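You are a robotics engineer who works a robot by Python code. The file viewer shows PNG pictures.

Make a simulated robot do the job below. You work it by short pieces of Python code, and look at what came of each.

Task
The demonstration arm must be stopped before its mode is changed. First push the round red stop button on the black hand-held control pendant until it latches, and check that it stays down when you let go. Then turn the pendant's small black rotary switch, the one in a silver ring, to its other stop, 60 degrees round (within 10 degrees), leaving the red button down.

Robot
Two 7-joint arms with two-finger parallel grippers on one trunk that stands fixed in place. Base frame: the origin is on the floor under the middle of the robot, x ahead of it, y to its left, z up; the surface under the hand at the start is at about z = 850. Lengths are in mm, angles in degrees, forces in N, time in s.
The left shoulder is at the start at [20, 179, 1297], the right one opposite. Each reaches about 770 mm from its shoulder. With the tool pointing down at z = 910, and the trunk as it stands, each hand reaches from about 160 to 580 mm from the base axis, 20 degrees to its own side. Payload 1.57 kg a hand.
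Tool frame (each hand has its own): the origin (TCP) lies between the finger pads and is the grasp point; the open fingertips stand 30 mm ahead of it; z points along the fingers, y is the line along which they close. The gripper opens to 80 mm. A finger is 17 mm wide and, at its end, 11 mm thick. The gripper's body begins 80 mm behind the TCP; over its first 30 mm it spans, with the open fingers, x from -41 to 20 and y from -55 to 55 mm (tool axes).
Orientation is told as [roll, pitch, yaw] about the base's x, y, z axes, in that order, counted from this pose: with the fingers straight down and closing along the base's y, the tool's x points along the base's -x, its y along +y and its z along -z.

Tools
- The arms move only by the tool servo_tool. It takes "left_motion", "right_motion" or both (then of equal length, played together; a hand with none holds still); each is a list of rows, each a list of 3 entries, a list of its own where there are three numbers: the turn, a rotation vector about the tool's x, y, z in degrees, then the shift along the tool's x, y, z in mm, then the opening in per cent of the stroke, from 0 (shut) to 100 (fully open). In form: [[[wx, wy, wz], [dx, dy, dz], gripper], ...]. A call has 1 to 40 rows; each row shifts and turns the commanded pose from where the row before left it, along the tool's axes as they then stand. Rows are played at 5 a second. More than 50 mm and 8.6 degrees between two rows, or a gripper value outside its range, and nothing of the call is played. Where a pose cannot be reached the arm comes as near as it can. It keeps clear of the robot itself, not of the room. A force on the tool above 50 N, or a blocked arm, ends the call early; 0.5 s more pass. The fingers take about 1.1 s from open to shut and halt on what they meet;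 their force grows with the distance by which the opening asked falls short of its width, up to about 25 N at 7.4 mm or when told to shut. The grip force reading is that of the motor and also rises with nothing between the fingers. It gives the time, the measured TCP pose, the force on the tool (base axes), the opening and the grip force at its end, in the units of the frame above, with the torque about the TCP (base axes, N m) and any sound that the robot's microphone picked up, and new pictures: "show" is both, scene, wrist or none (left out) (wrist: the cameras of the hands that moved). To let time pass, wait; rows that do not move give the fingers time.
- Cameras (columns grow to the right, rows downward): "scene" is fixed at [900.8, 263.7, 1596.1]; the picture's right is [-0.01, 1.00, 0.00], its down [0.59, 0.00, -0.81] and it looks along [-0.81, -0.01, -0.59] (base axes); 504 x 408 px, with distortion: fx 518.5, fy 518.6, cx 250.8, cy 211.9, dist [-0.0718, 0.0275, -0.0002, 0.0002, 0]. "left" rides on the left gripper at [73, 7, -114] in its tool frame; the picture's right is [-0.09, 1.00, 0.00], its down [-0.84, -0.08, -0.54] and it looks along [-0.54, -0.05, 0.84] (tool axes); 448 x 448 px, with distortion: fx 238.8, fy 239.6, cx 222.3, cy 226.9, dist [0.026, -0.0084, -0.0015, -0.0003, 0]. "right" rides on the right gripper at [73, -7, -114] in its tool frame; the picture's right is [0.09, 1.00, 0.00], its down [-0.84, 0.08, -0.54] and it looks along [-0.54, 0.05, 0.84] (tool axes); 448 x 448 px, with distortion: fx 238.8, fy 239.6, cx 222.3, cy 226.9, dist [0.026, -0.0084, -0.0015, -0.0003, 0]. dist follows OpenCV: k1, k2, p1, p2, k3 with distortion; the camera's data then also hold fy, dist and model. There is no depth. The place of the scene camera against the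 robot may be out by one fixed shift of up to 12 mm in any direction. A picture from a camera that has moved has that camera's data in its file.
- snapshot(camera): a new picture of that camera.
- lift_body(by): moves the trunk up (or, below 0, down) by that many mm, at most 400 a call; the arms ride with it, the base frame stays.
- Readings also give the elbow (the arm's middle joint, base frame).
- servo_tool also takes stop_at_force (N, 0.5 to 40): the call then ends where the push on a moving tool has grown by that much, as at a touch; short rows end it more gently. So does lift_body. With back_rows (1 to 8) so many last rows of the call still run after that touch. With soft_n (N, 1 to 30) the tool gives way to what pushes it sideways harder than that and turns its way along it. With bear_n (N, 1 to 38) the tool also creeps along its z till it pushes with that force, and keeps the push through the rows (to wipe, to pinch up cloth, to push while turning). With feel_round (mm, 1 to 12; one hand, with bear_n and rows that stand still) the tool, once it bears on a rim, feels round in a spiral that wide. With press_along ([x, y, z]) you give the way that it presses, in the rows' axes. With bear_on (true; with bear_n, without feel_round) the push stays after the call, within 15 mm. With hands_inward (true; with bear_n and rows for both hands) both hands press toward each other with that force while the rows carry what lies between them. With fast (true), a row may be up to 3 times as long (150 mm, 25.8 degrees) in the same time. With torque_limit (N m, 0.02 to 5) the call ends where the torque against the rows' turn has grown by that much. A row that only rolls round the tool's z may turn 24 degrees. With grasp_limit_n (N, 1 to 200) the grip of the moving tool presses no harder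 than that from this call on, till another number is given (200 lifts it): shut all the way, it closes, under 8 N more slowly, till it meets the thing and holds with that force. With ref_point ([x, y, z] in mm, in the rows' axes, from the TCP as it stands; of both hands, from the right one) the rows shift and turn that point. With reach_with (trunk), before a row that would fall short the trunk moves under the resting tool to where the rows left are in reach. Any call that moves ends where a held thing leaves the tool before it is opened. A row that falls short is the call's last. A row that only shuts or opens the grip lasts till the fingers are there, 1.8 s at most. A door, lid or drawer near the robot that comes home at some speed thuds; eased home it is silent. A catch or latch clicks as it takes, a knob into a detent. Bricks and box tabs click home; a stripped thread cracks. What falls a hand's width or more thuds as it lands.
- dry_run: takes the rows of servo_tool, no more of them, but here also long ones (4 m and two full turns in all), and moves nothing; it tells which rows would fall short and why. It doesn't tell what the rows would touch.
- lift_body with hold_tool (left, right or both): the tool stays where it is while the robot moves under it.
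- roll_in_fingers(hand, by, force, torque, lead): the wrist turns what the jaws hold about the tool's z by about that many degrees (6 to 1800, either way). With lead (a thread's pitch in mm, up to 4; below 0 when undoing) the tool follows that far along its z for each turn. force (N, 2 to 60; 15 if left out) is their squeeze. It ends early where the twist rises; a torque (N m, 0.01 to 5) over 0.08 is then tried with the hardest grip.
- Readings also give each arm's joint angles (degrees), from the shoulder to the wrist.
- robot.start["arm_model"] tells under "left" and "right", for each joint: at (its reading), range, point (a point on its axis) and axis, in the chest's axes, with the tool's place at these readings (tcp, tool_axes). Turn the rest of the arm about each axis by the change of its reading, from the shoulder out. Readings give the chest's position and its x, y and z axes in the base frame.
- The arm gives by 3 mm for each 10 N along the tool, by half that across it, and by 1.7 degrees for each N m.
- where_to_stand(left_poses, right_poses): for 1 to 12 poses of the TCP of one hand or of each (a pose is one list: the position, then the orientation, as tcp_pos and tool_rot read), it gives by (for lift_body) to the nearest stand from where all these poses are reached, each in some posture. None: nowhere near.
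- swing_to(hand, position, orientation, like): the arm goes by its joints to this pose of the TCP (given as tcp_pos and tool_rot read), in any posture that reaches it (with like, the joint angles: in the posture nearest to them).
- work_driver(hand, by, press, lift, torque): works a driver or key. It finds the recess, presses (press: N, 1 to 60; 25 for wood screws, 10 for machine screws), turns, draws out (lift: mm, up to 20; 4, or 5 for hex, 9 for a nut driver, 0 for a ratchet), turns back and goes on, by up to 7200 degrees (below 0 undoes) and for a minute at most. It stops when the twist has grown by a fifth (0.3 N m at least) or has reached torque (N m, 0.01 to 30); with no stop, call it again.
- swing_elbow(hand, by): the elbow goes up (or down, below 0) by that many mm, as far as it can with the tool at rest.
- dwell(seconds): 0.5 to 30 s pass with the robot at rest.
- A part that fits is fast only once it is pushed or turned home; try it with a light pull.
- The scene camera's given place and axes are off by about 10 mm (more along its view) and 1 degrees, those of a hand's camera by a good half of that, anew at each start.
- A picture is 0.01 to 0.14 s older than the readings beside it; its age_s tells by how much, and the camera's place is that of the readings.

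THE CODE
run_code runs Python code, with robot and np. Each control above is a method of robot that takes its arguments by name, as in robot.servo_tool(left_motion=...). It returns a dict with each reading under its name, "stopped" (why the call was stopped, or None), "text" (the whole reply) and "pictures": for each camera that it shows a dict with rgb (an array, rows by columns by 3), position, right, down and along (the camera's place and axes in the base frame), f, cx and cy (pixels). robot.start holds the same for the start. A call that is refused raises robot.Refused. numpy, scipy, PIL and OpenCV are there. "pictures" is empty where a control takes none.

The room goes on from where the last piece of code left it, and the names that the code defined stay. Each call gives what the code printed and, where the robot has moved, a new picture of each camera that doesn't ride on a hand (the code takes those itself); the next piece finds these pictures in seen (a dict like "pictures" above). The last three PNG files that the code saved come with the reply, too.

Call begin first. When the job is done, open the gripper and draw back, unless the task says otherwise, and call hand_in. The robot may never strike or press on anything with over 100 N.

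Request:
begin()

```text
The code runs in /workdir/runs/start0.
clock: 0.0
left_tcp_pos: [298.0, 355.3, 1292.8]
left_tool_rot: [0.0, 0.0, 0.0]
left_contact_force: [-0.2, -0.1, -0.3]
left_ft_torque: [-0.01, -0.01, 0.02]
left_opening: 80.1
left_grasp_force: 0.1
left_joint angles: [0.3, 118.4, 18.8, 104.2, 122.6, -99.3, 21.7]
left_elbow: [46.7, 429.7, 1442.4]
right_tcp_pos: [397.9, 49.3, 1301.9]
right_tool_rot: [0.0, 0.1, 0.0]
right_contact_force: [0.7, 0.6, 0.6]
right_ft_torque: [-0.01, 0.02, 0.01]
right_opening: 79.9
right_grasp_force: 0.0
right_joint angles: [111.4, 5.0, -76.6, 70.2, -74.0, 110.7, -109.3]
right_elbow: [286.9, -177.6, 1412.3]
trunk travel left (down, up): [-350.0, 220.0]
chest position: [-0.2, 0.8, 1295.8]
chest axes: [[1.0, 0.0, 0.0], [0.0, 1.0, 0.0], [0.0, 0.0, 1.0]]
at 0 s; pictures: scene
```

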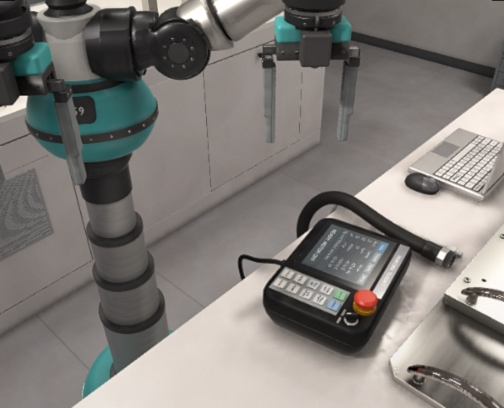

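```python
import numpy as np, cv2
from PIL import Image
print(robot.start.keys())
print(robot.start['arm_model'])
def save(p,name,scale=2,crop=None):
    im=p['rgb']
    if crop: im=im[crop[1]:crop[3],crop[0]:crop[2]]
    im=cv2.resize(im,None,fx=scale,fy=scale,interpolation=cv2.INTER_CUBIC)
    Image.fromarray(im).save(name)
sc=robot.start['pictures']['scene']
print({k:v for k,v in sc.items() if k!='rgb'})
save(sc,'a.png',5,(230,180,470,380))
l=robot.snapshot(camera='left'); r=robot.snapshot(camera='right')
print(l['text']); print(l.keys())
save(l['pictures']['left'],'l.png'); save(r['pictures']['right'],'r.png')
```

```text
dict_keys(['stopped', 'text', 'clock', 'left_tcp_pos', 'left_tool_rot', 'left_contact_force', 'left_ft_torque', 'left_opening', 'left_grasp_force', 'left_joint angles', 'left_elbow', 'right_tcp_pos', 'right_tool_rot', 'right_contact_force', 'right_ft_torque', 'right_opening', 'right_grasp_force', 'right_joint angles', 'right_elbow', 'trunk travel left (down, up)', 'chest position', 'chest axes', 'pictures', 'arm_model'])
{'left': {'at': [0.27, 118.43, 18.81, 104.24, 122.64, -99.32, 21.72], 'range': [[-66.0, 170.0], [-23.0, 147.0], [-147.0, 147.0], [2.0, 144.0], [-164.0, 164.0], [-115.0, 115.0], [-172.0, 172.0]], 'point': [[20.0, 113.2, 0.0], [20.0, 179.2, 0.0], [19.8, 256.0, 41.6], [46.1, 431.0, 146.8], [131.5, 422.6, 175.8], [299.1, 355.9, 205.4], [299.1, 355.9, 150.4]], 'axis': [[0.0, -1.0, 0.0], [1.0, 0.0, 0.0047], [0.0022, -0.8794, -0.4761], [0.3262, 0.4507, -0.8309], [-0.9168, 0.3651, -0.1619], [-0.37, -0.929, -0.0001], [0.0, -0.0001, 1.0]], 'slides': [False, False, False, False, False, False, False], 'tcp': [299.1, 355.9, -4.6], 'tool_axes': [[-1.0, -0.0001, 0.0], [-0.0001, 1.0, 0.0001], [0.0, 0.0001, -1.0]]}, 'right': {'at': [111.39, 4.98, -76.65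, 70.16, -74.0, 110.74, -109.3], 'range': [[-66.0, 170.0], [-23.0, 147.0], [-147.0, 147.0], [2.0, 144.0], [-164.0, 164.0], [-115.0, 115.0], [-172.0, 172.0]], 'point': [[20.0, -113.2, 0.0], [20.0, -179.2, 0.0], [101.0, -186.8, 31.7], [290.0, -177.0, 112.8], [341.3, -112.8, 150.6], [397.9, 48.5, 215.4], [398.0, 48.5, 160.4]], 'axis': [[0.0, -1.0, 0.0], [0.3647, 0.0, -0.9311], [0.9276, -0.0868, 0.3633], [-0.3735, -0.2301, 0.8987], [0.3095, 0.8823, 0.3545], [-0.9435, 0.3312, -0.0006], [0.0007, 0.0002, -1.0]], 'slides': [False, False, False, False, False, False, False], 'tcp': [398.1, 48.5, 5.4], 'tool_axes': [[-1.0, 0.0008, -0.0007], [0.0008, 1.0, 0.0002], [0.0007, 0.0002, -1.0]]}}
{'position': array([ 900.8,  263.7, 1596.1]), 'right': array([-0.0071,  1.    ,  0.    ]), 'down': array([ 0.5878,  0.0041, -0.809 ]), 'along': array([-0.809 , -0.0057, -0.5878]), 'f': 518.5, 'cx': 250.8, 'cy': 211.9, 'fy': 518.6, 'dist': array([-0.0718,  0.0275, -0.0002,  0.0002,  0.    ]), 'model': 'radial', 'age_s': 0.035}
taken
dict_keys(['stopped', 'text', 'taken', 'pictures'])
at 0 s; pictures: a.png, l.png, r.png
```

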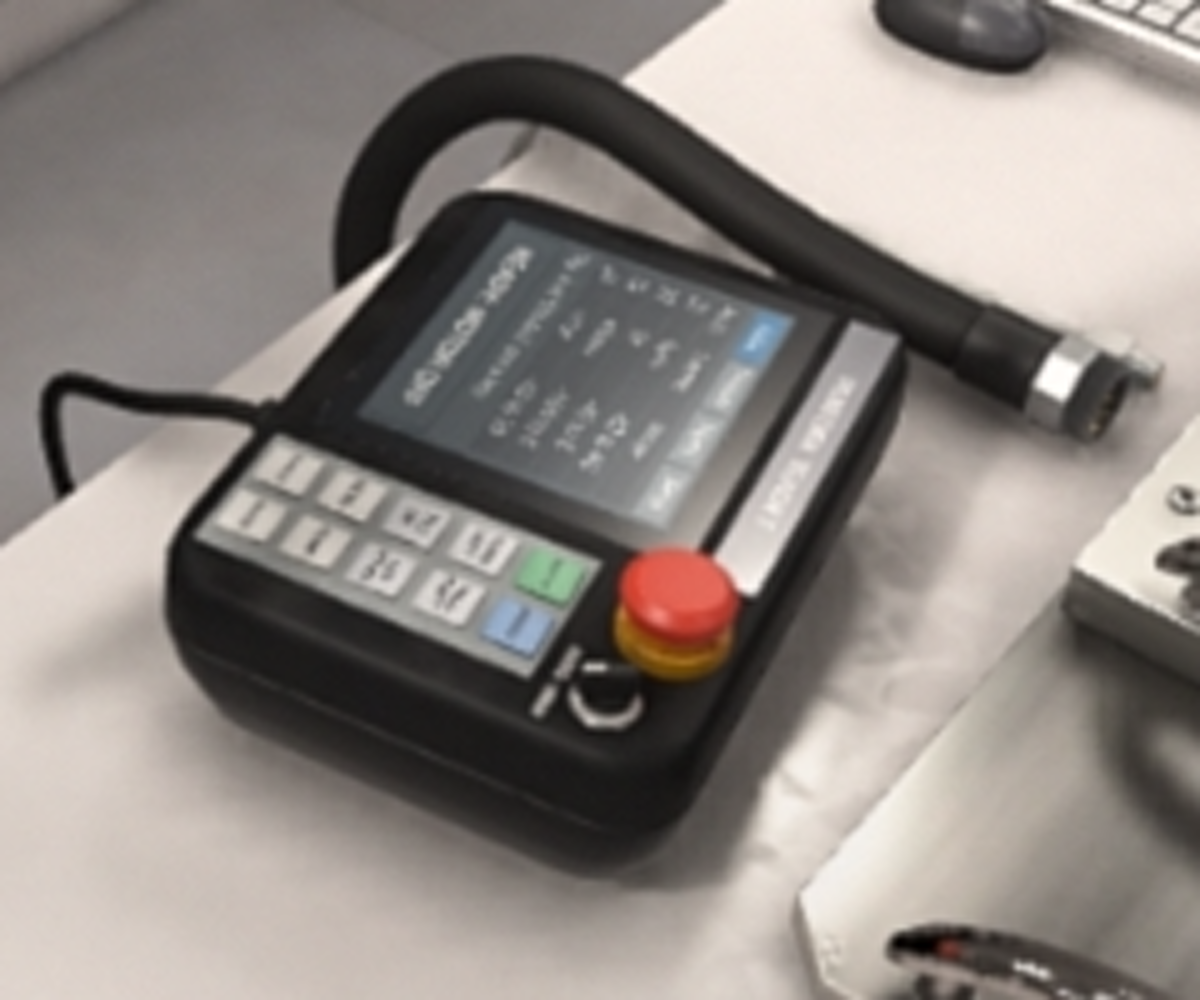

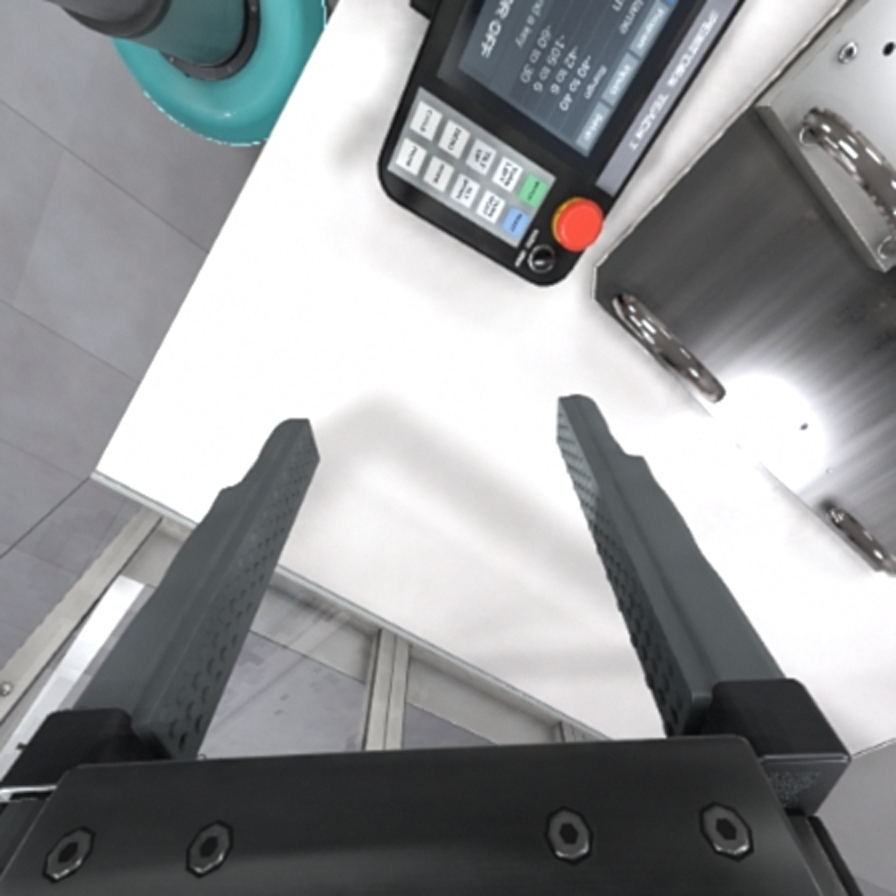

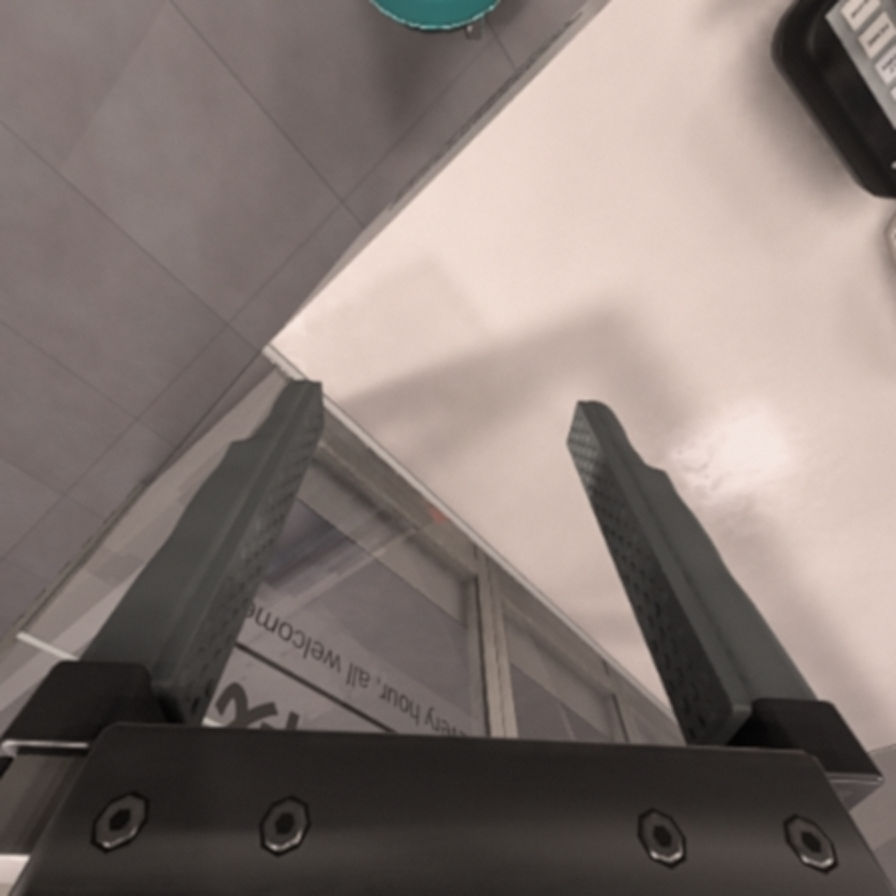

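```python
from scipy.spatial.transform import Rotation as Rot
def ray(p,u,v):
    K=np.array([[p['f'],0,p['cx']],[0,p.get('fy',p['f']),p['cy']],[0,0,1]])
    x,y=cv2.undistortPoints(np.array([[[u,v]]],float),K,np.array(p['dist']))[0,0]
    d=x*np.array(p['right'])+y*np.array(p['down'])+np.array(p['along'])
    return np.array(p['position'],float),d/np.linalg.norm(d)
def tri(*rays):
    A=np.zeros((3,3));b=np.zeros(3)
    for o,d in rays:
        M=np.eye(3)-np.outer(d,d);A+=M;b+=M@o
    X=np.linalg.solve(A,b)
    return X,[round(float(np.linalg.norm(np.cross(X-o,d))),2) for o,d in rays]
def onz(p,u,v,z):
    o,d=ray(p,u,v);return o+d*(z-o[2])/d[2]
def proj(p,X):
    X=np.array(X,float).reshape(-1,3)-p['position']
    c=np.stack([X@p['right'],X@p['down'],X@p['along']],1)
    K=np.array([[p['f'],0,p['cx']],[0,p.get('fy',p['f']),p['cy']],[0,0,1]])
    return cv2.projectPoints(c,np.zeros(3),np.zeros(3),K,np.array(p['dist']))[0].reshape(-1,2)
L0=l['pictures']['left']; R0=r['pictures']['right']
print({k:v for k,v in L0.items() if k!='rgb'})
def S(x,y): return (230+(x+.5)/5-.5,180+(y+.5)/5-.5)
print('btn',tri(ray(sc,*S(680,590)),ray(L0,289.5,111.5)))
print('sw',tri(ray(sc,*S(605,692)),ray(L0,270.5,129.5)))
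print('green',tri(ray(sc,*S(551,575)),ray(L0,266.5,94.5)))
print('blue',tri(ray(sc,*S(518,627)),ray(L0,257,110.5)))
print('k1',tri(ray(sc,*S(251,517)),ray(L0,205,78.5)))
print('k2',tri(ray(sc,*S(288,468)),ray(L0,213.5,60.5)))
save(L0,'l.png',6,(180,30,340,170))
```

```text
{'position': array([ 226.4,  361.5, 1406.6]), 'right': array([9.140e-02, 9.959e-01, 3.000e-04]), 'down': array([ 0.8365, -0.0769,  0.5425]), 'along': array([ 0.5402, -0.0494, -0.8401]), 'f': 238.8, 'cx': 222.3, 'cy': 226.9, 'fy': 239.6, 'dist': array([ 0.026 , -0.0084, -0.0015, -0.0003,  0.    ]), 'model': 'radial', 'age_s': 0.013}
btn (array([290.53685101, 457.14791079, 979.26055859]), [7.32, 7.32])
sw (array([318.69142864, 430.47467543, 960.06584009]), [7.47, 7.47])
green (array([264.69725922, 421.32980565, 959.7093155 ]), [9.04, 9.04])
blue (array([286.93709983, 406.81604912, 956.90862401]), [8.29, 8.29])
k1 (array([233.24851576, 321.72047084, 953.76420507]), [11.42, 11.42])
k2 (array([211.48465688, 336.89385146, 957.5762572 ]), [12.53, 12.53])
at 0 s; pictures: l.png
```

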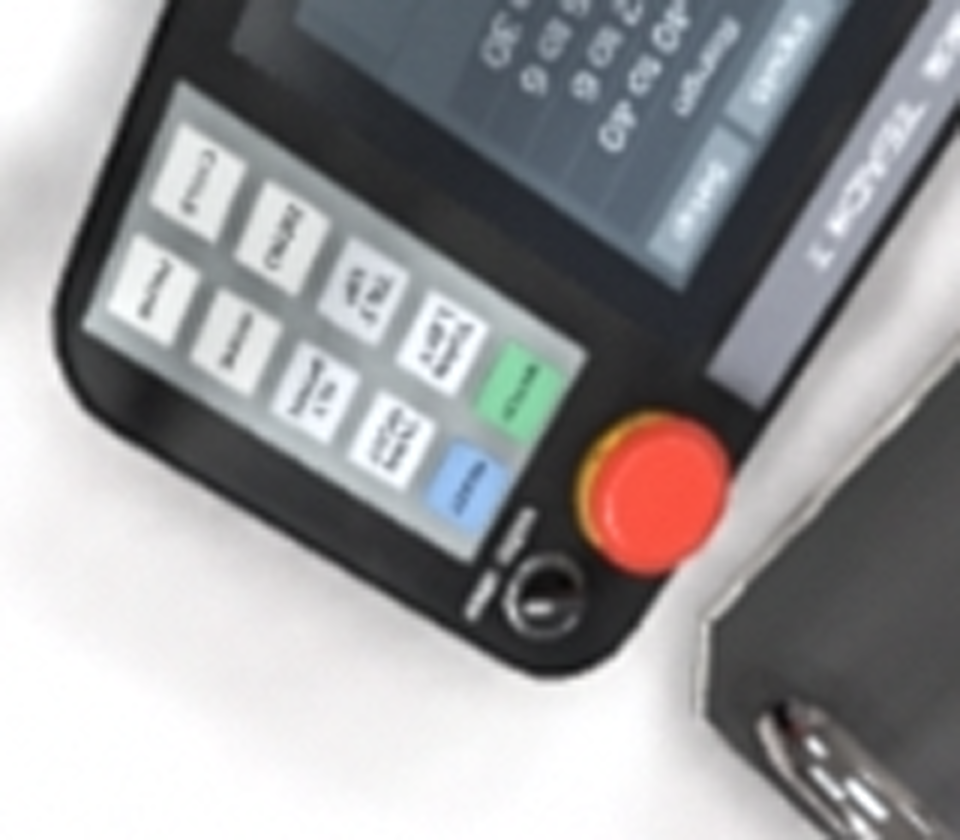

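```python
Rb=np.diag([-1.,1,-1])
def rotm(rpy): return Rot.from_euler('xyz',rpy,degrees=True).as_matrix()@Rb
state=dict(robot.start)
def upd(r):
    global state
    state.update({k:v for k,v in r.items() if k!='pictures'}); return r
def pose(h='left'): return np.array(state[h+'_tcp_pos'],float),rotm(state[h+'_tool_rot'])
def rows_to(P,R,g,h='left',step=25,astep=6,start=None,n=None):
    p0,r0=start if start is not None else pose(h)
    P=np.array(P,float)
    rv=Rot.from_matrix(r0.T@R).as_rotvec()
    if n is None: n=int(max(1,np.ceil(np.linalg.norm(P-p0)/step),np.ceil(np.degrees(np.linalg.norm(rv))/astep)))
    rows=[];rc=r0
    for i in range(n):
        rows.append([list(map(float,np.degrees(rv)/n)),list(map(float,rc.T@(P-p0)/n)),g])
        rc=rc@Rot.from_rotvec(rv/n).as_matrix()
    return rows
def brief(r,h='left'):
    print({k:r.get(k) for k in ['stopped','clock',h+'_tcp_pos',h+'_tool_rot',h+'_contact_force',h+'_ft_torque',h+'_opening',h+'_grasp_force',h+'_joint angles',h+'_elbow']})
def go(P,rpy,g,h='left',step=25,astep=6,hold=1,**kw):
    R=rotm(rpy) if np.shape(rpy)==(3,) else rpy
    rows=rows_to(P,R,g,h,step,astep)+[[[0,0,0],[0,0,0],g]]*hold
    r=upd(robot.servo_tool(**{h+'_motion':rows},**kw)); brief(r,h); return r
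def snap(c='left'): return robot.snapshot(camera=c)['pictures'][c]
print(robot.dry_run(left_motion=rows_to([250,400,1200],rotm([0,0,0]),100))['text'])
r=go([250,400,1220],[0,0,0],100)
L1=snap(); save(L1,'l.png')
```

```text
every row is in reach
{'stopped': None, 'clock': 1.4, 'left_tcp_pos': [250.9, 401.4, 1217.8], 'left_tool_rot': [0.0, 0.0, 0.0], 'left_contact_force': [0.3, -0.8, 0.6], 'left_ft_torque': [0.02, -0.02, -0.03], 'left_opening': 80.1, 'left_grasp_force': 0.1, 'left_joint angles': [35.1, 110.0, -20.6, 115.8, 111.7, -96.8, 17.6], 'left_elbow': [-10.6, 458.8, 1386.2]}
at 1 s; pictures: scene, l.png
```

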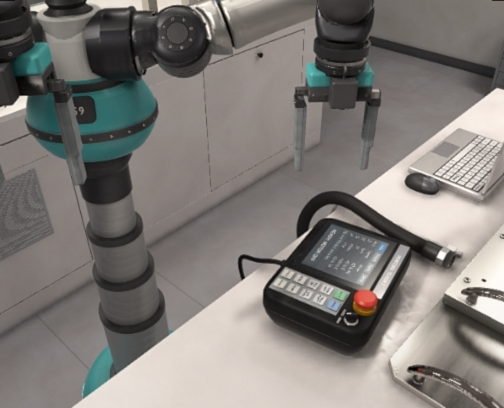

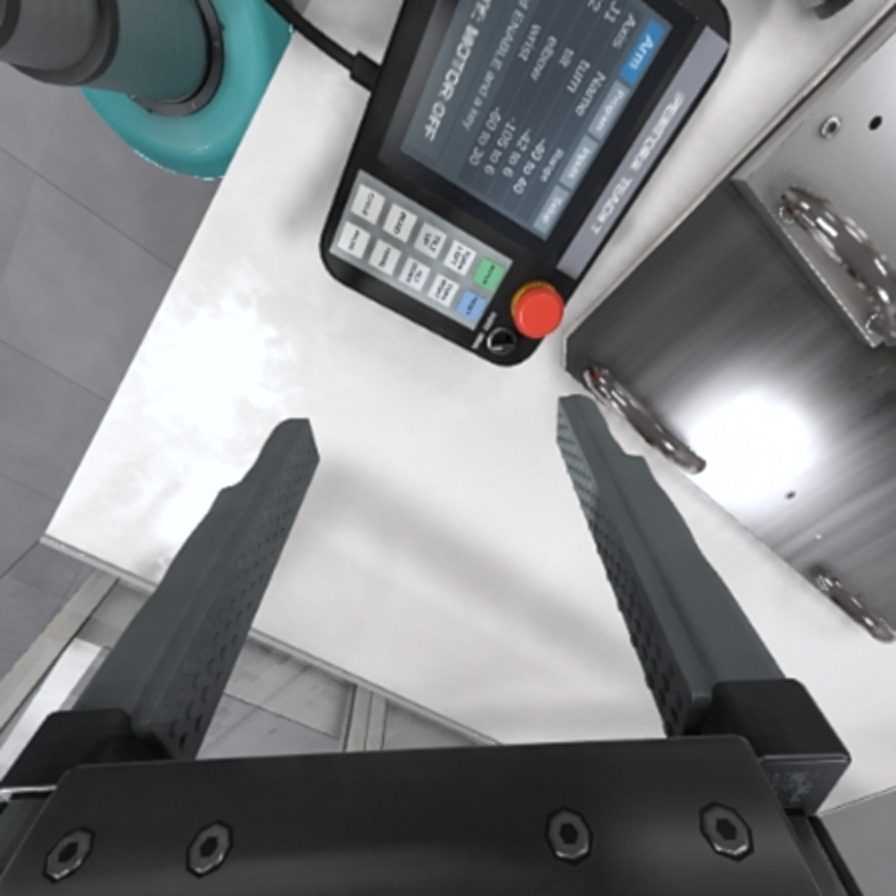

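```python
print('btn',tri(ray(L1,269.5,156),ray(L0,289.5,111.5)))
r=go([280,440,1110],[0,0,0],100)
L2=snap(); save(L2,'l.png')
```

```text
btn (array([294.26754632, 469.78036185, 961.06321932]), [0.76, 0.76])
{'stopped': None, 'clock': 3.0, 'left_tcp_pos': [281.0, 440.1, 1112.3], 'left_tool_rot': [0.0, 0.0, 0.0], 'left_contact_force': [-0.1, -0.2, 0.6], 'left_ft_torque': [0.01, -0.01, -0.01], 'left_opening': 80.1, 'left_grasp_force': 0.1, 'left_joint angles': [31.1, 103.2, -35.9, 109.7, 99.3, -82.4, 11.8], 'left_elbow': [14.7, 464.3, 1354.0]}
at 3 s; pictures: scene, l.png
```

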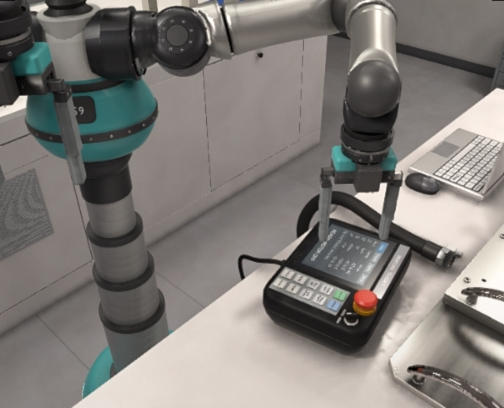

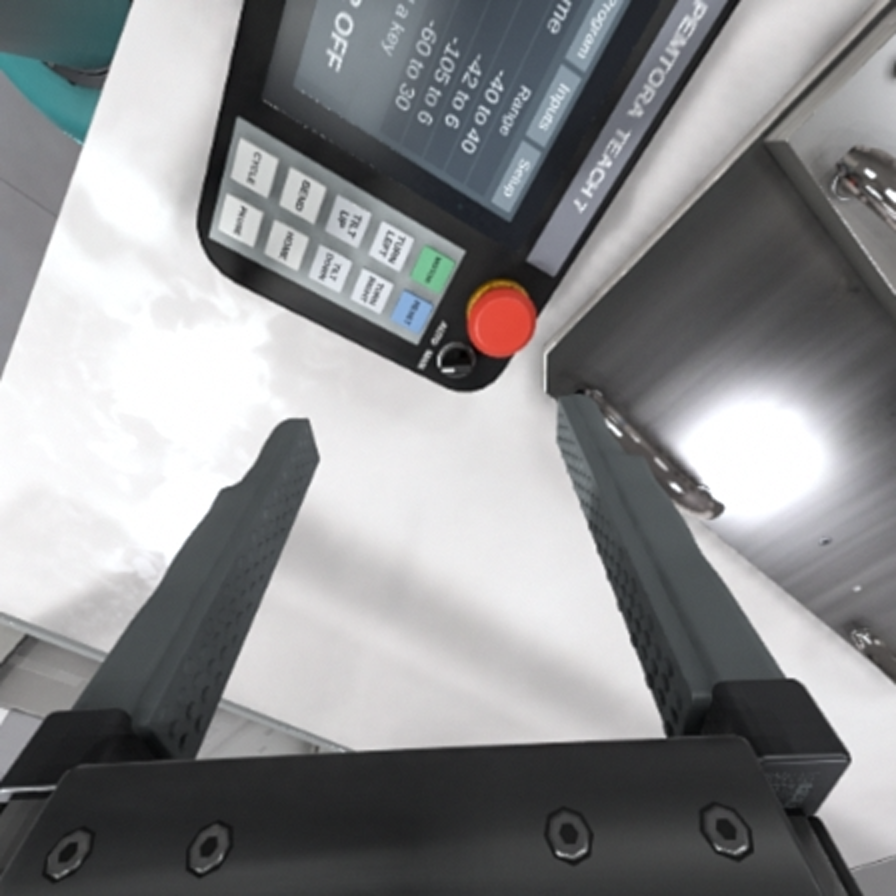

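```python
print('btn',tri(ray(L1,269.5,156),ray(L0,289.5,111.5),ray(L2,250.5,161)))
print('sw',tri(ray(L1,250.5,170.5),ray(L0,270.5,129.5),ray(L2,227.5,179.5)))
r=go([290,440,1040],[0,0,0],100)
L3=snap(); save(L3,'l.png'); save(L3,'l2.png',7,(170,150,310,270))
```

```text
btn (array([293.2249731 , 468.66744484, 964.17176398]), [1.32, 0.43, 1.1])
sw (array([323.40760999, 441.60337152, 937.26012831]), [1.02, 0.87, 1.68])
{'stopped': None, 'clock': 4.1, 'left_tcp_pos': [290.3, 439.8, 1038.1], 'left_tool_rot': [0.0, 0.0, 0.0], 'left_contact_force': [-0.2, -0.1, -0.6], 'left_ft_torque': [-0.02, -0.01, 0.01], 'left_opening': 80.1, 'left_grasp_force': 0.1, 'left_joint angles': [26.5, 96.9, -41.4, 107.2, 91.7, -74.1, 13.0], 'left_elbow': [32.5, 471.1, 1322.6]}
at 4 s; pictures: scene, l.png, l2.png
```

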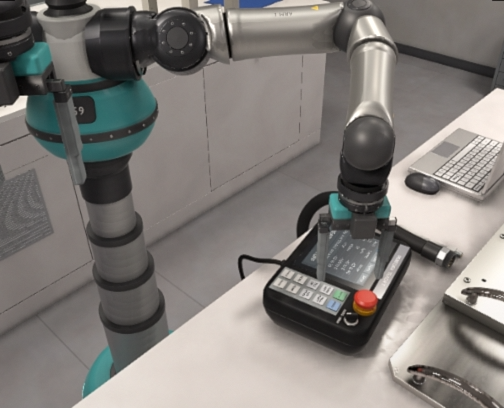

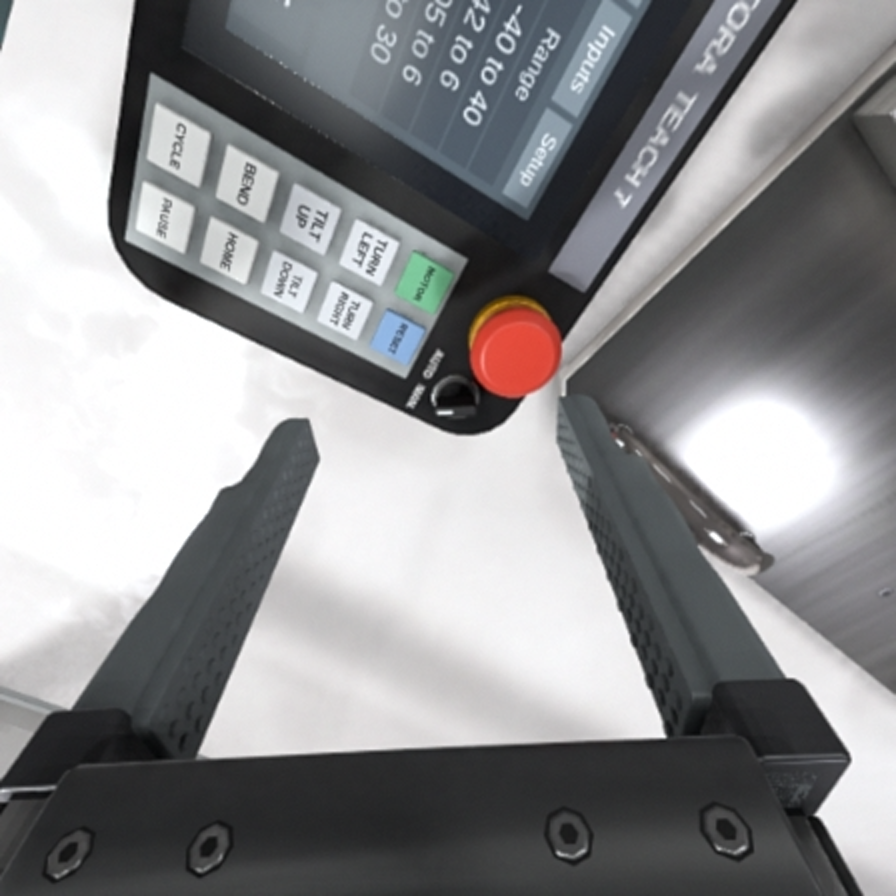

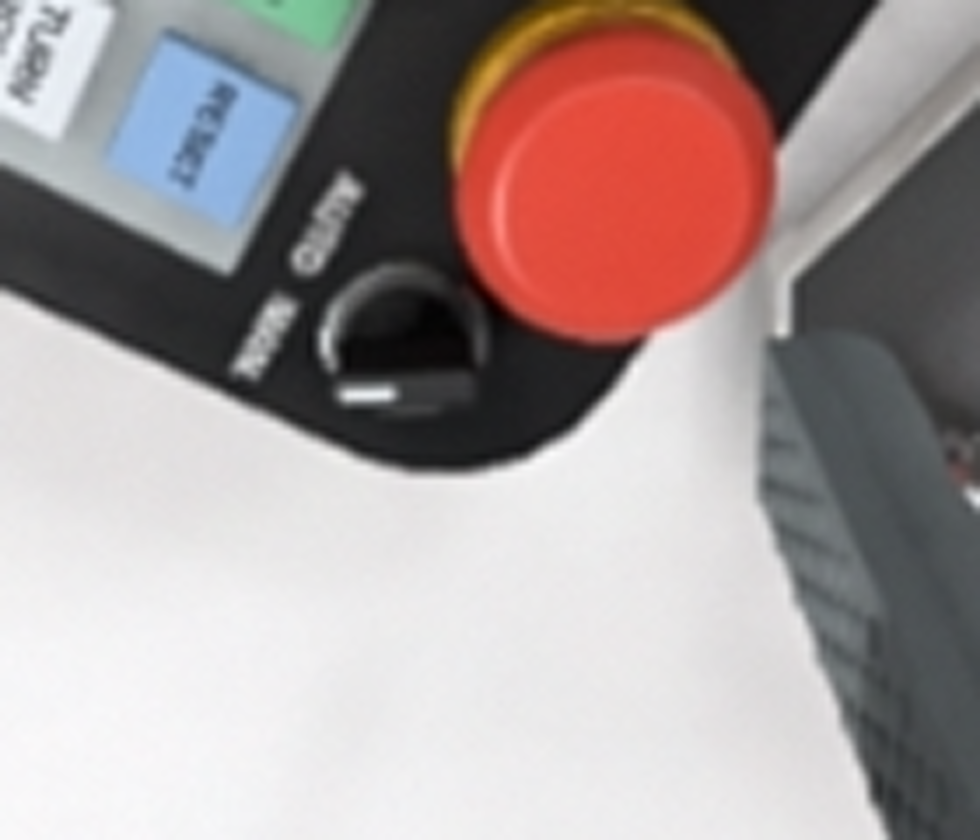

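```python
views=[]
def rec(p,r=None):
    p['tcp']=pose(); views.append(p); return p
for p,P in zip([L0,L1,L2,L3],[[298.0, 355.3, 1292.8],[250.9, 401.4, 1217.8],[281.0, 440.1, 1112.3],[290.3, 439.8, 1038.1]]):
    p['tcp']=(np.array(P),rotm([0,0,0])); views.append(p)
print(robot.dry_run(left_motion=rows_to([310,440,1040],rotm([0,0,90]),100))['text'])
r=go([305,440,1040],[0,0,45],100)
L4=rec(snap()); save(L4,'l.png')
r=go([315,440,1040],[0,0,90],100)
L5=rec(snap()); save(L5,'l2.png')
```

```text
every row is in reach
{'stopped': None, 'clock': 6.1, 'left_tcp_pos': [302.9, 439.7, 1039.5], 'left_tool_rot': [0.0, 0.2, 45.3], 'left_contact_force': [-0.7, 0.2, -0.8], 'left_ft_torque': [0.0, -0.02, -0.03], 'left_opening': 80.1, 'left_grasp_force': 0.0, 'left_joint angles': [27.0, 92.9, -38.4, 104.4, 89.8, -78.5, 58.1], 'left_elbow': [42.2, 469.4, 1306.5]}
{'stopped': None, 'clock': 8.2, 'left_tcp_pos': [316.2, 439.3, 1041.7], 'left_tool_rot': [-0.2, 0.1, 89.7], 'left_contact_force': [1.0, 0.3, 0.4], 'left_ft_torque': [-0.01, 0.01, -0.03], 'left_opening': 80.1, 'left_grasp_force': 0.0, 'left_joint angles': [27.8, 89.6, -36.4, 102.2, 87.8, -81.5, 102.2], 'left_elbow': [49.8, 469.4, 1289.8]}
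at 8 s; pictures: scene, l.png, l2.png
```

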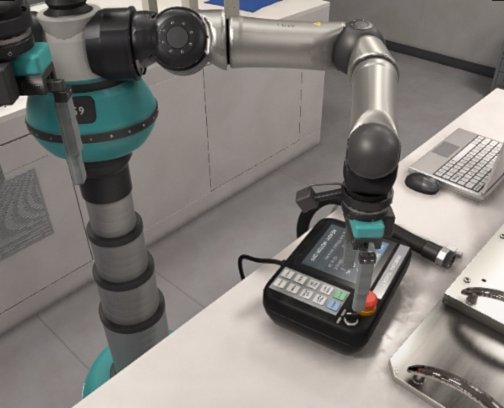

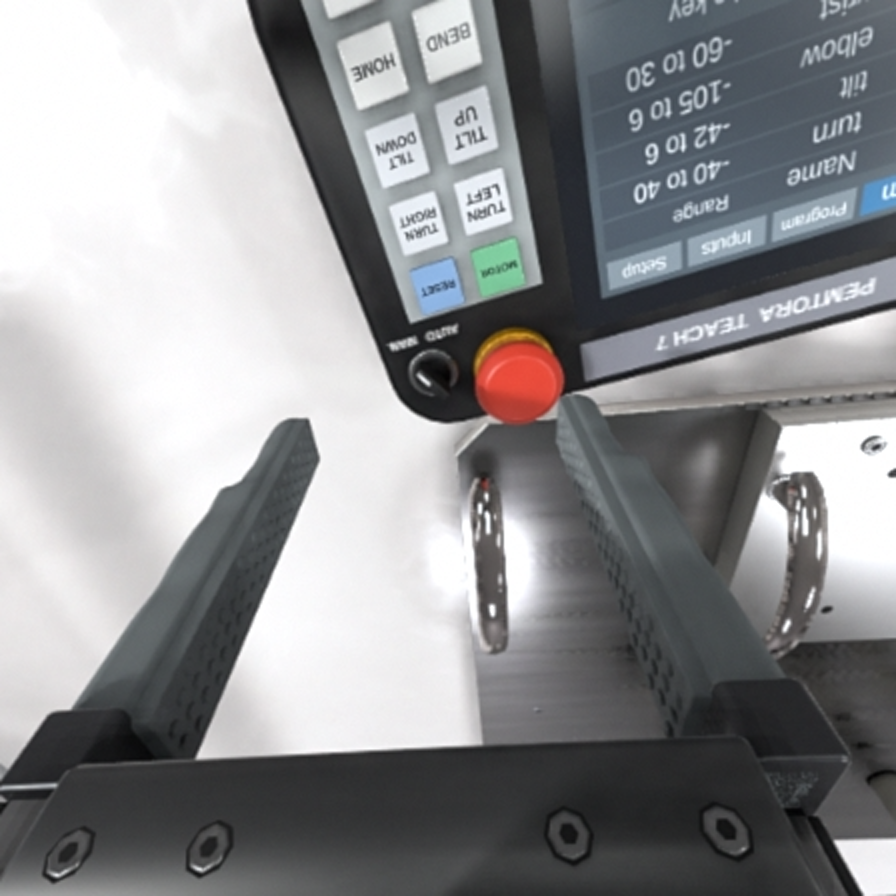

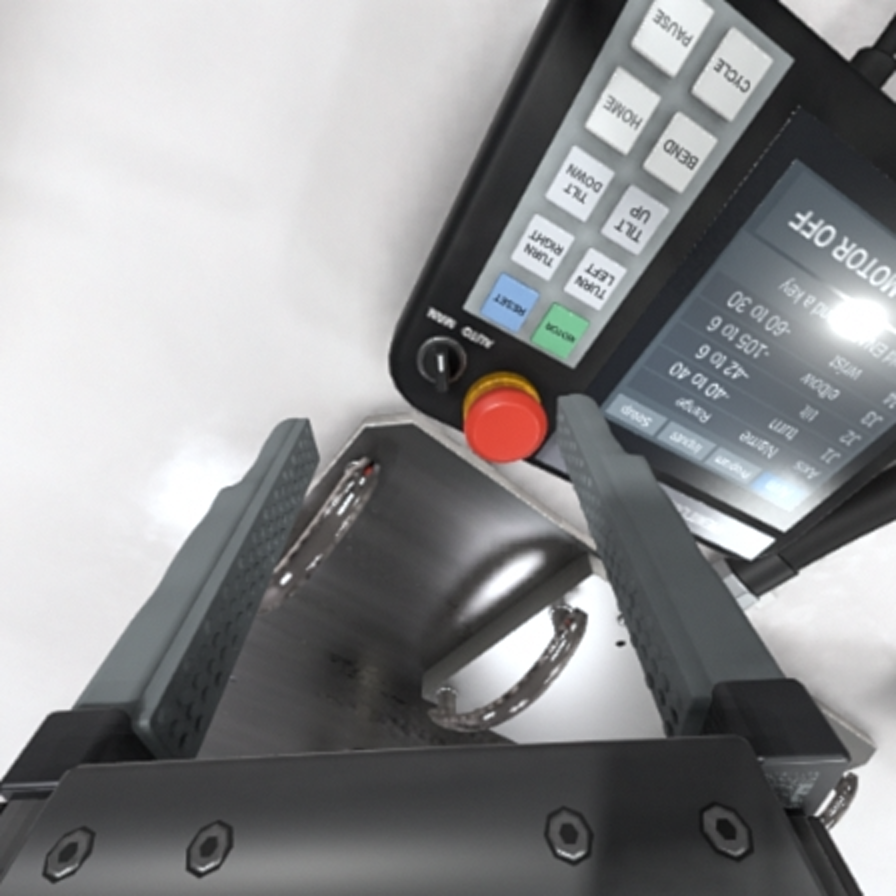

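```python
r=go([300,410,1035],[0,0,125],100)
L6=rec(snap()); save(L6,'l.png')
r=go([270,400,1035],[0,0,60],100)
L7=rec(snap())
r=go([280,420,1035],[0,0,-40],100)
L8=rec(snap()); save(L8,'l2.png')
r=go([285,430,1035],[0,0,-90],100)
L9=rec(snap()); save(L9,'l3.png')
```

```text
{'stopped': None, 'clock': 9.9, 'left_tcp_pos': [299.8, 411.1, 1034.1], 'left_tool_rot': [-0.1, -0.2, 125.1], 'left_contact_force': [1.3, 0.4, -0.6], 'left_ft_torque': [-0.02, -0.01, 0.0], 'left_opening': 80.1, 'left_grasp_force': 0.1, 'left_joint angles': [25.9, 92.2, -37.8, 110.5, 87.4, -78.4, 144.8], 'left_elbow': [41.7, 470.3, 1301.3]}
{'stopped': None, 'clock': 12.4, 'left_tcp_pos': [270.0, 399.8, 1037.2], 'left_tool_rot': [0.1, -0.1, 59.8], 'left_contact_force': [-0.3, -0.1, 0.8], 'left_ft_torque': [-0.03, 0.0, -0.01], 'left_opening': 80.1, 'left_grasp_force': 0.1, 'left_joint angles': [24.0, 100.4, -41.8, 118.2, 90.3, -70.4, 82.2], 'left_elbow': [24.7, 471.0, 1337.7]}
{'stopped': None, 'clock': 16.3, 'left_tcp_pos': [279.3, 419.5, 1033.2], 'left_tool_rot': [-0.2, 0.1, -39.9], 'left_contact_force': [0.6, -0.1, -0.4], 'left_ft_torque': [0.03, 0.01, 0.01], 'left_opening': 80.1, 'left_grasp_force': 0.1, 'left_joint angles': [23.5, 99.0, -40.9, 112.6, 91.4, -71.2, -22.4], 'left_elbow': [27.7, 469.2, 1332.7]}
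{'stopped': None, 'clock': 18.3, 'left_tcp_pos': [284.5, 430.1, 1036.3], 'left_tool_rot': [-0.1, -0.2, -89.8], 'left_contact_force': [-0.6, 0.0, 0.9], 'left_ft_torque': [-0.02, 0.0, 0.01], 'left_opening': 80.1, 'left_grasp_force': 0.0, 'left_joint angles': [23.7, 98.2, -40.1, 109.8, 92.0, -72.2, -74.7], 'left_elbow': [30.0, 467.2, 1327.1]}
at 18 s; pictures: scene, l.png, l2.png, l3.png
```

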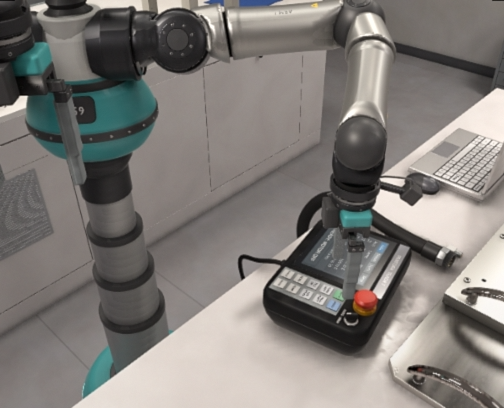

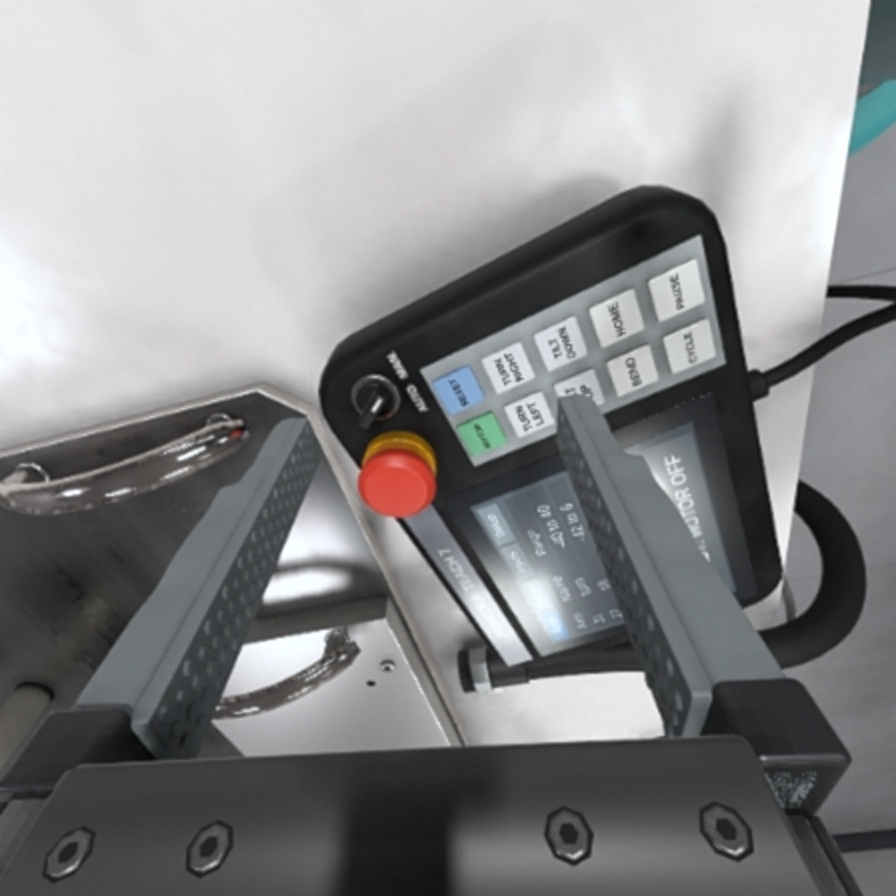

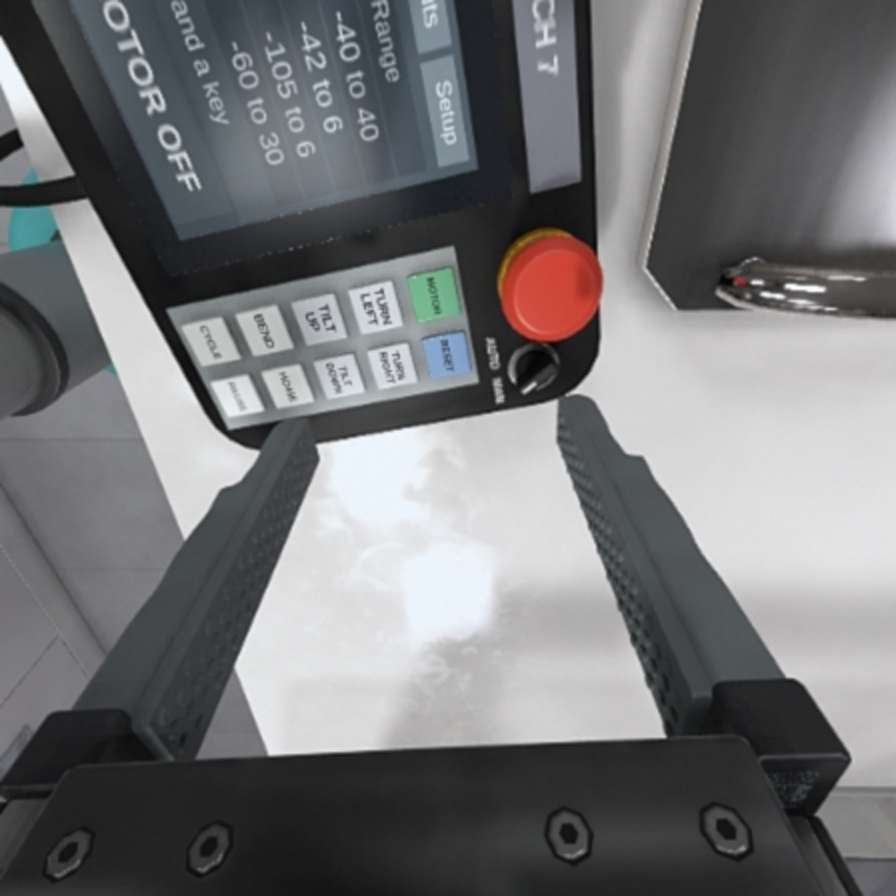

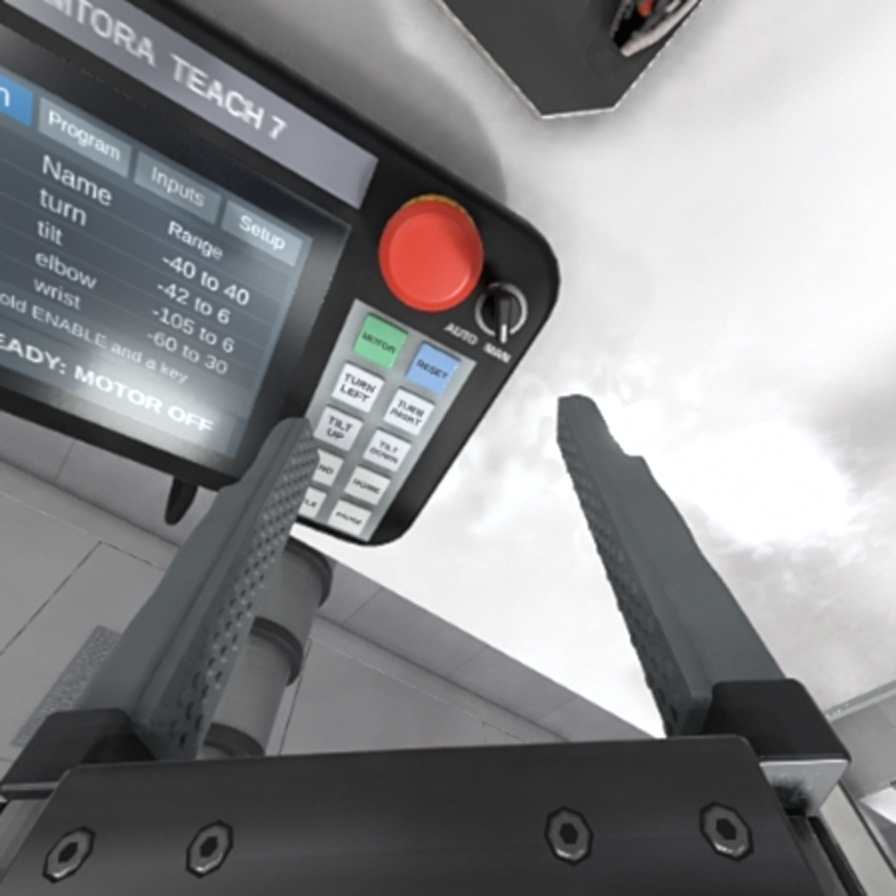

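```python
from scipy.optimize import least_squares
obs={2:dict(A=(419,344),B=(465,250),C=(239,118),D=(209,236)),
3:dict(A=(408,378),B=(467,260),C=(151,73),D=(125,241)),
4:dict(A=(412,322),B=(542,284)),
5:dict(A=(465,310),B=(574,366),C=(793,60)),
6:dict(A=(420,369),B=(475,466),C=(724,360),D=(701,236)),
8:dict(A=(478,383),B=(454,247),C=(168,309),D=(229,429)),
9:dict(A=(475,362),B=(357,299),D=(369,538)),
1:dict(A=(474,330),B=(512,261),C=(361,170),D=(331,253))}
obs={i:{k:((v[0]+.5)/2-.5,(v[1]+.5)/2-.5) for k,v in o.items()} for i,o in obs.items()}
def blob(p,kind):
    im=cv2.resize(p['rgb'],None,fx=4,fy=4,interpolation=cv2.INTER_CUBIC).astype(int)
    r_,g_,b_=im[...,0],im[...,1],im[...,2]
    m={'G':(g_-r_>35)&(g_-b_>20),'U':(b_-r_>45)&(b_>170)&(r_>100),'R':(r_-g_>80)&(g_-b_<35)}[kind]
    m=cv2.morphologyEx(m.astype(np.uint8),cv2.MORPH_CLOSE,np.ones((5,5)))
    cs,_=cv2.findContours(m,cv2.RETR_EXTERNAL,cv2.CHAIN_APPROX_NONE)
    X={'G':[266,432,938],'U':[290,418,938],'R':[293,468,962]}[kind]
    e=proj(p,X)[0]*4
    best=None
    for c in cs:
        h=cv2.convexHull(c);M=cv2.moments(h)
        if M['m00']<500: continue
        q=np.array([M['m10'],M['m01']])/M['m00']
        if best is None or np.linalg.norm(q-e)<best[0]: best=(np.linalg.norm(q-e),q,h)
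    return (best[1]+.5)/4-.5,(best[2].reshape(-1,2)+.5)/4-.5
for i,p in enumerate(views):
    for k in 'GU': obs.setdefault(i,{})[k]=tuple(blob(p,k)[0])
def corr(p,c):
    q=dict(p); Rc=np.stack([p['right'],p['down'],p['along']],1)
    q['position']=np.array(p['position'])+Rc@c[:3]
    Rn=Rc@Rot.from_rotvec(np.radians(c[3:6])).as_matrix()
    q['right'],q['down'],q['along']=Rn.T
    return q
def ba(obs,pv=0.5):
    names=sorted({k for o in obs.values() for k in o})
    X0=np.array([tri(*[ray(views[i],*o[k]) for i,o in obs.items() if k in o])[0] for k in names])
    nv=len(views)
    def un(x): return x[:6],x[6:6+6*nv].reshape(-1,6),x[6+6*nv:].reshape(-1,3)
    def f(x):
        c,e,X=un(x);res=[c[:3]/5,c[3:]/0.7,(e[:,:3]/pv).ravel(),(e[:,3:]/0.12).ravel()]
        for i,o in obs.items():
            q=corr(views[i],c+e[i])
            res.append(((proj(q,X[[names.index(k) for k in o]])-np.array(list(o.values())))/0.35).ravel())
        return np.concatenate(res)
    s=least_squares(f,np.concatenate([np.zeros(6+6*nv),X0.ravel()]),loss='soft_l1')
    c,e,X=un(s.x)
    cov=np.linalg.inv(s.jac.T@s.jac); sd=np.sqrt(np.diag(cov))
    print('c',c.round(2),'sd',sd[:6].round(2),'rms px',np.sqrt(np.mean(s.fun[6+6*nv:]**2))*.35, 'Xsd',sd[-3:].round(2))
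    return c,e,dict(zip(names,X))
np.set_printoptions(suppress=True,precision=2,linewidth=150)
c,e,X=ba(obs); print(X); print(e)
```

```text
c [ 4.22 -4.86 -2.59  0.14 -0.21 -0.5 ] sd [1.04 3.64 5.42 0.22 0.31 0.48] rms px 0.3282548013910312 Xsd [0.38 0.38 6.68]
{'A': array([301.84, 421.84, 942.36]), 'B': array([252.17, 453.92, 941.71]), 'C': array([183.4 , 348.45, 939.95]), 'D': array([233.59, 316.29, 941.98]), 'G': array([259.43, 435.03, 942.68]), 'U': array([281.89, 420.27, 943.13])}
[[ 0.22 -0.15 -0.11  0.11  0.14  0.03]
 [-0.09 -0.08 -0.08  0.05 -0.04 -0.  ]
 [ 0.12 -0.03 -0.06  0.03  0.03  0.02]
 [ 0.25  0.39  0.42 -0.21  0.05  0.06]
 [-0.02 -0.27 -0.17  0.07  0.   -0.03]
 [ 0.05 -0.11  0.01 -0.01  0.02 -0.05]
 [-0.15 -0.1   0.59  0.01 -0.05  0.  ]
 [-0.22 -0.19  0.02  0.04 -0.05 -0.01]
 [ 0.13  0.29 -0.04 -0.05  0.03 -0.02]
 [-0.25  0.35 -0.36 -0.17 -0.11 -0.01]]
at 18 s; pictures: none, as the robot has not moved
```

```python
V=[corr(p,c+e[i]) for i,p in enumerate(views)]
def rect(p,z,cx=312,cy=452,half=45,s=5):
    n=int(2*half*s); j,i=np.meshgrid(np.arange(n),np.arange(n))
    P=np.stack([cx-half+(j+.5)/s,cy+half-(i+.5)/s,np.full(j.shape,float(z))],-1)
    uv=proj(p,P.reshape(-1,3)).reshape(n,n,2).astype(np.float32)
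    return cv2.remap(p['rgb'],uv[...,0],uv[...,1],cv2.INTER_CUBIC)
def gam(im,g=0.6): return (255*(im/255.)**g).astype(np.uint8)
def grid(ims,nc): 
    while len(ims)%nc: ims=ims+[ims[0]*0]
    return np.vstack([np.hstack(ims[i:i+nc]) for i in range(0,len(ims),nc)])
Image.fromarray(grid([gam(rect(V[i],942,s=4.5)) for i in [3,4,5,6,8,9]],3)).save('a.png')
# red button: cylinder fit to silhouette
def fit_btn(Vs):
    hs=[blob(p,'R')[1] for p in Vs]
    th=np.linspace(0,2*np.pi,90,endpoint=False); dirs=np.stack([np.cos(th[::3]),np.sin(th[::3])],1)
    def f(x):
        res=[]
        for p,h in zip(Vs,hs):
            pts=np.vstack([np.stack([x[0]+x[4]*np.cos(th),x[1]+x[4]*np.sin(th),np.full(90,z)],1) for z in x[2:4]])
            res.append((proj(p,pts)@dirs.T).max(0)-(h@dirs.T).max(0))
        return np.concatenate(res)
    s=least_squares(f,[293,468,968,958,19],loss='soft_l1',f_scale=.4);print('btn',s.x,np.sqrt(np.mean(s.fun**2)));return s.x
B=fit_btn(V[2:])
def crop(p,X,h=22,s=9):
    u,v=proj(p,X)[0];u,v=int(round(u)),int(round(v))
    return gam(cv2.resize(p['rgb'][v-h:v+h,u-h:u+h],None,fx=s,fy=s,interpolation=cv2.INTER_CUBIC)),(u-h,v-h)
cr=[crop(V[i],[315,440,948]) for i in [3,4,5,6,8,9]]
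print([x[1] for x in cr])
Image.fromarray(grid([x[0] for x in cr],3)).save('b.png')
```

```text
btn [286.86 471.37 963.24 959.4   18.53] 0.3541567006506607
[(201, 180), (190, 164), (197, 156), (166, 175), (242, 168), (230, 140)]
at 18 s; pictures: a.png, b.png
```

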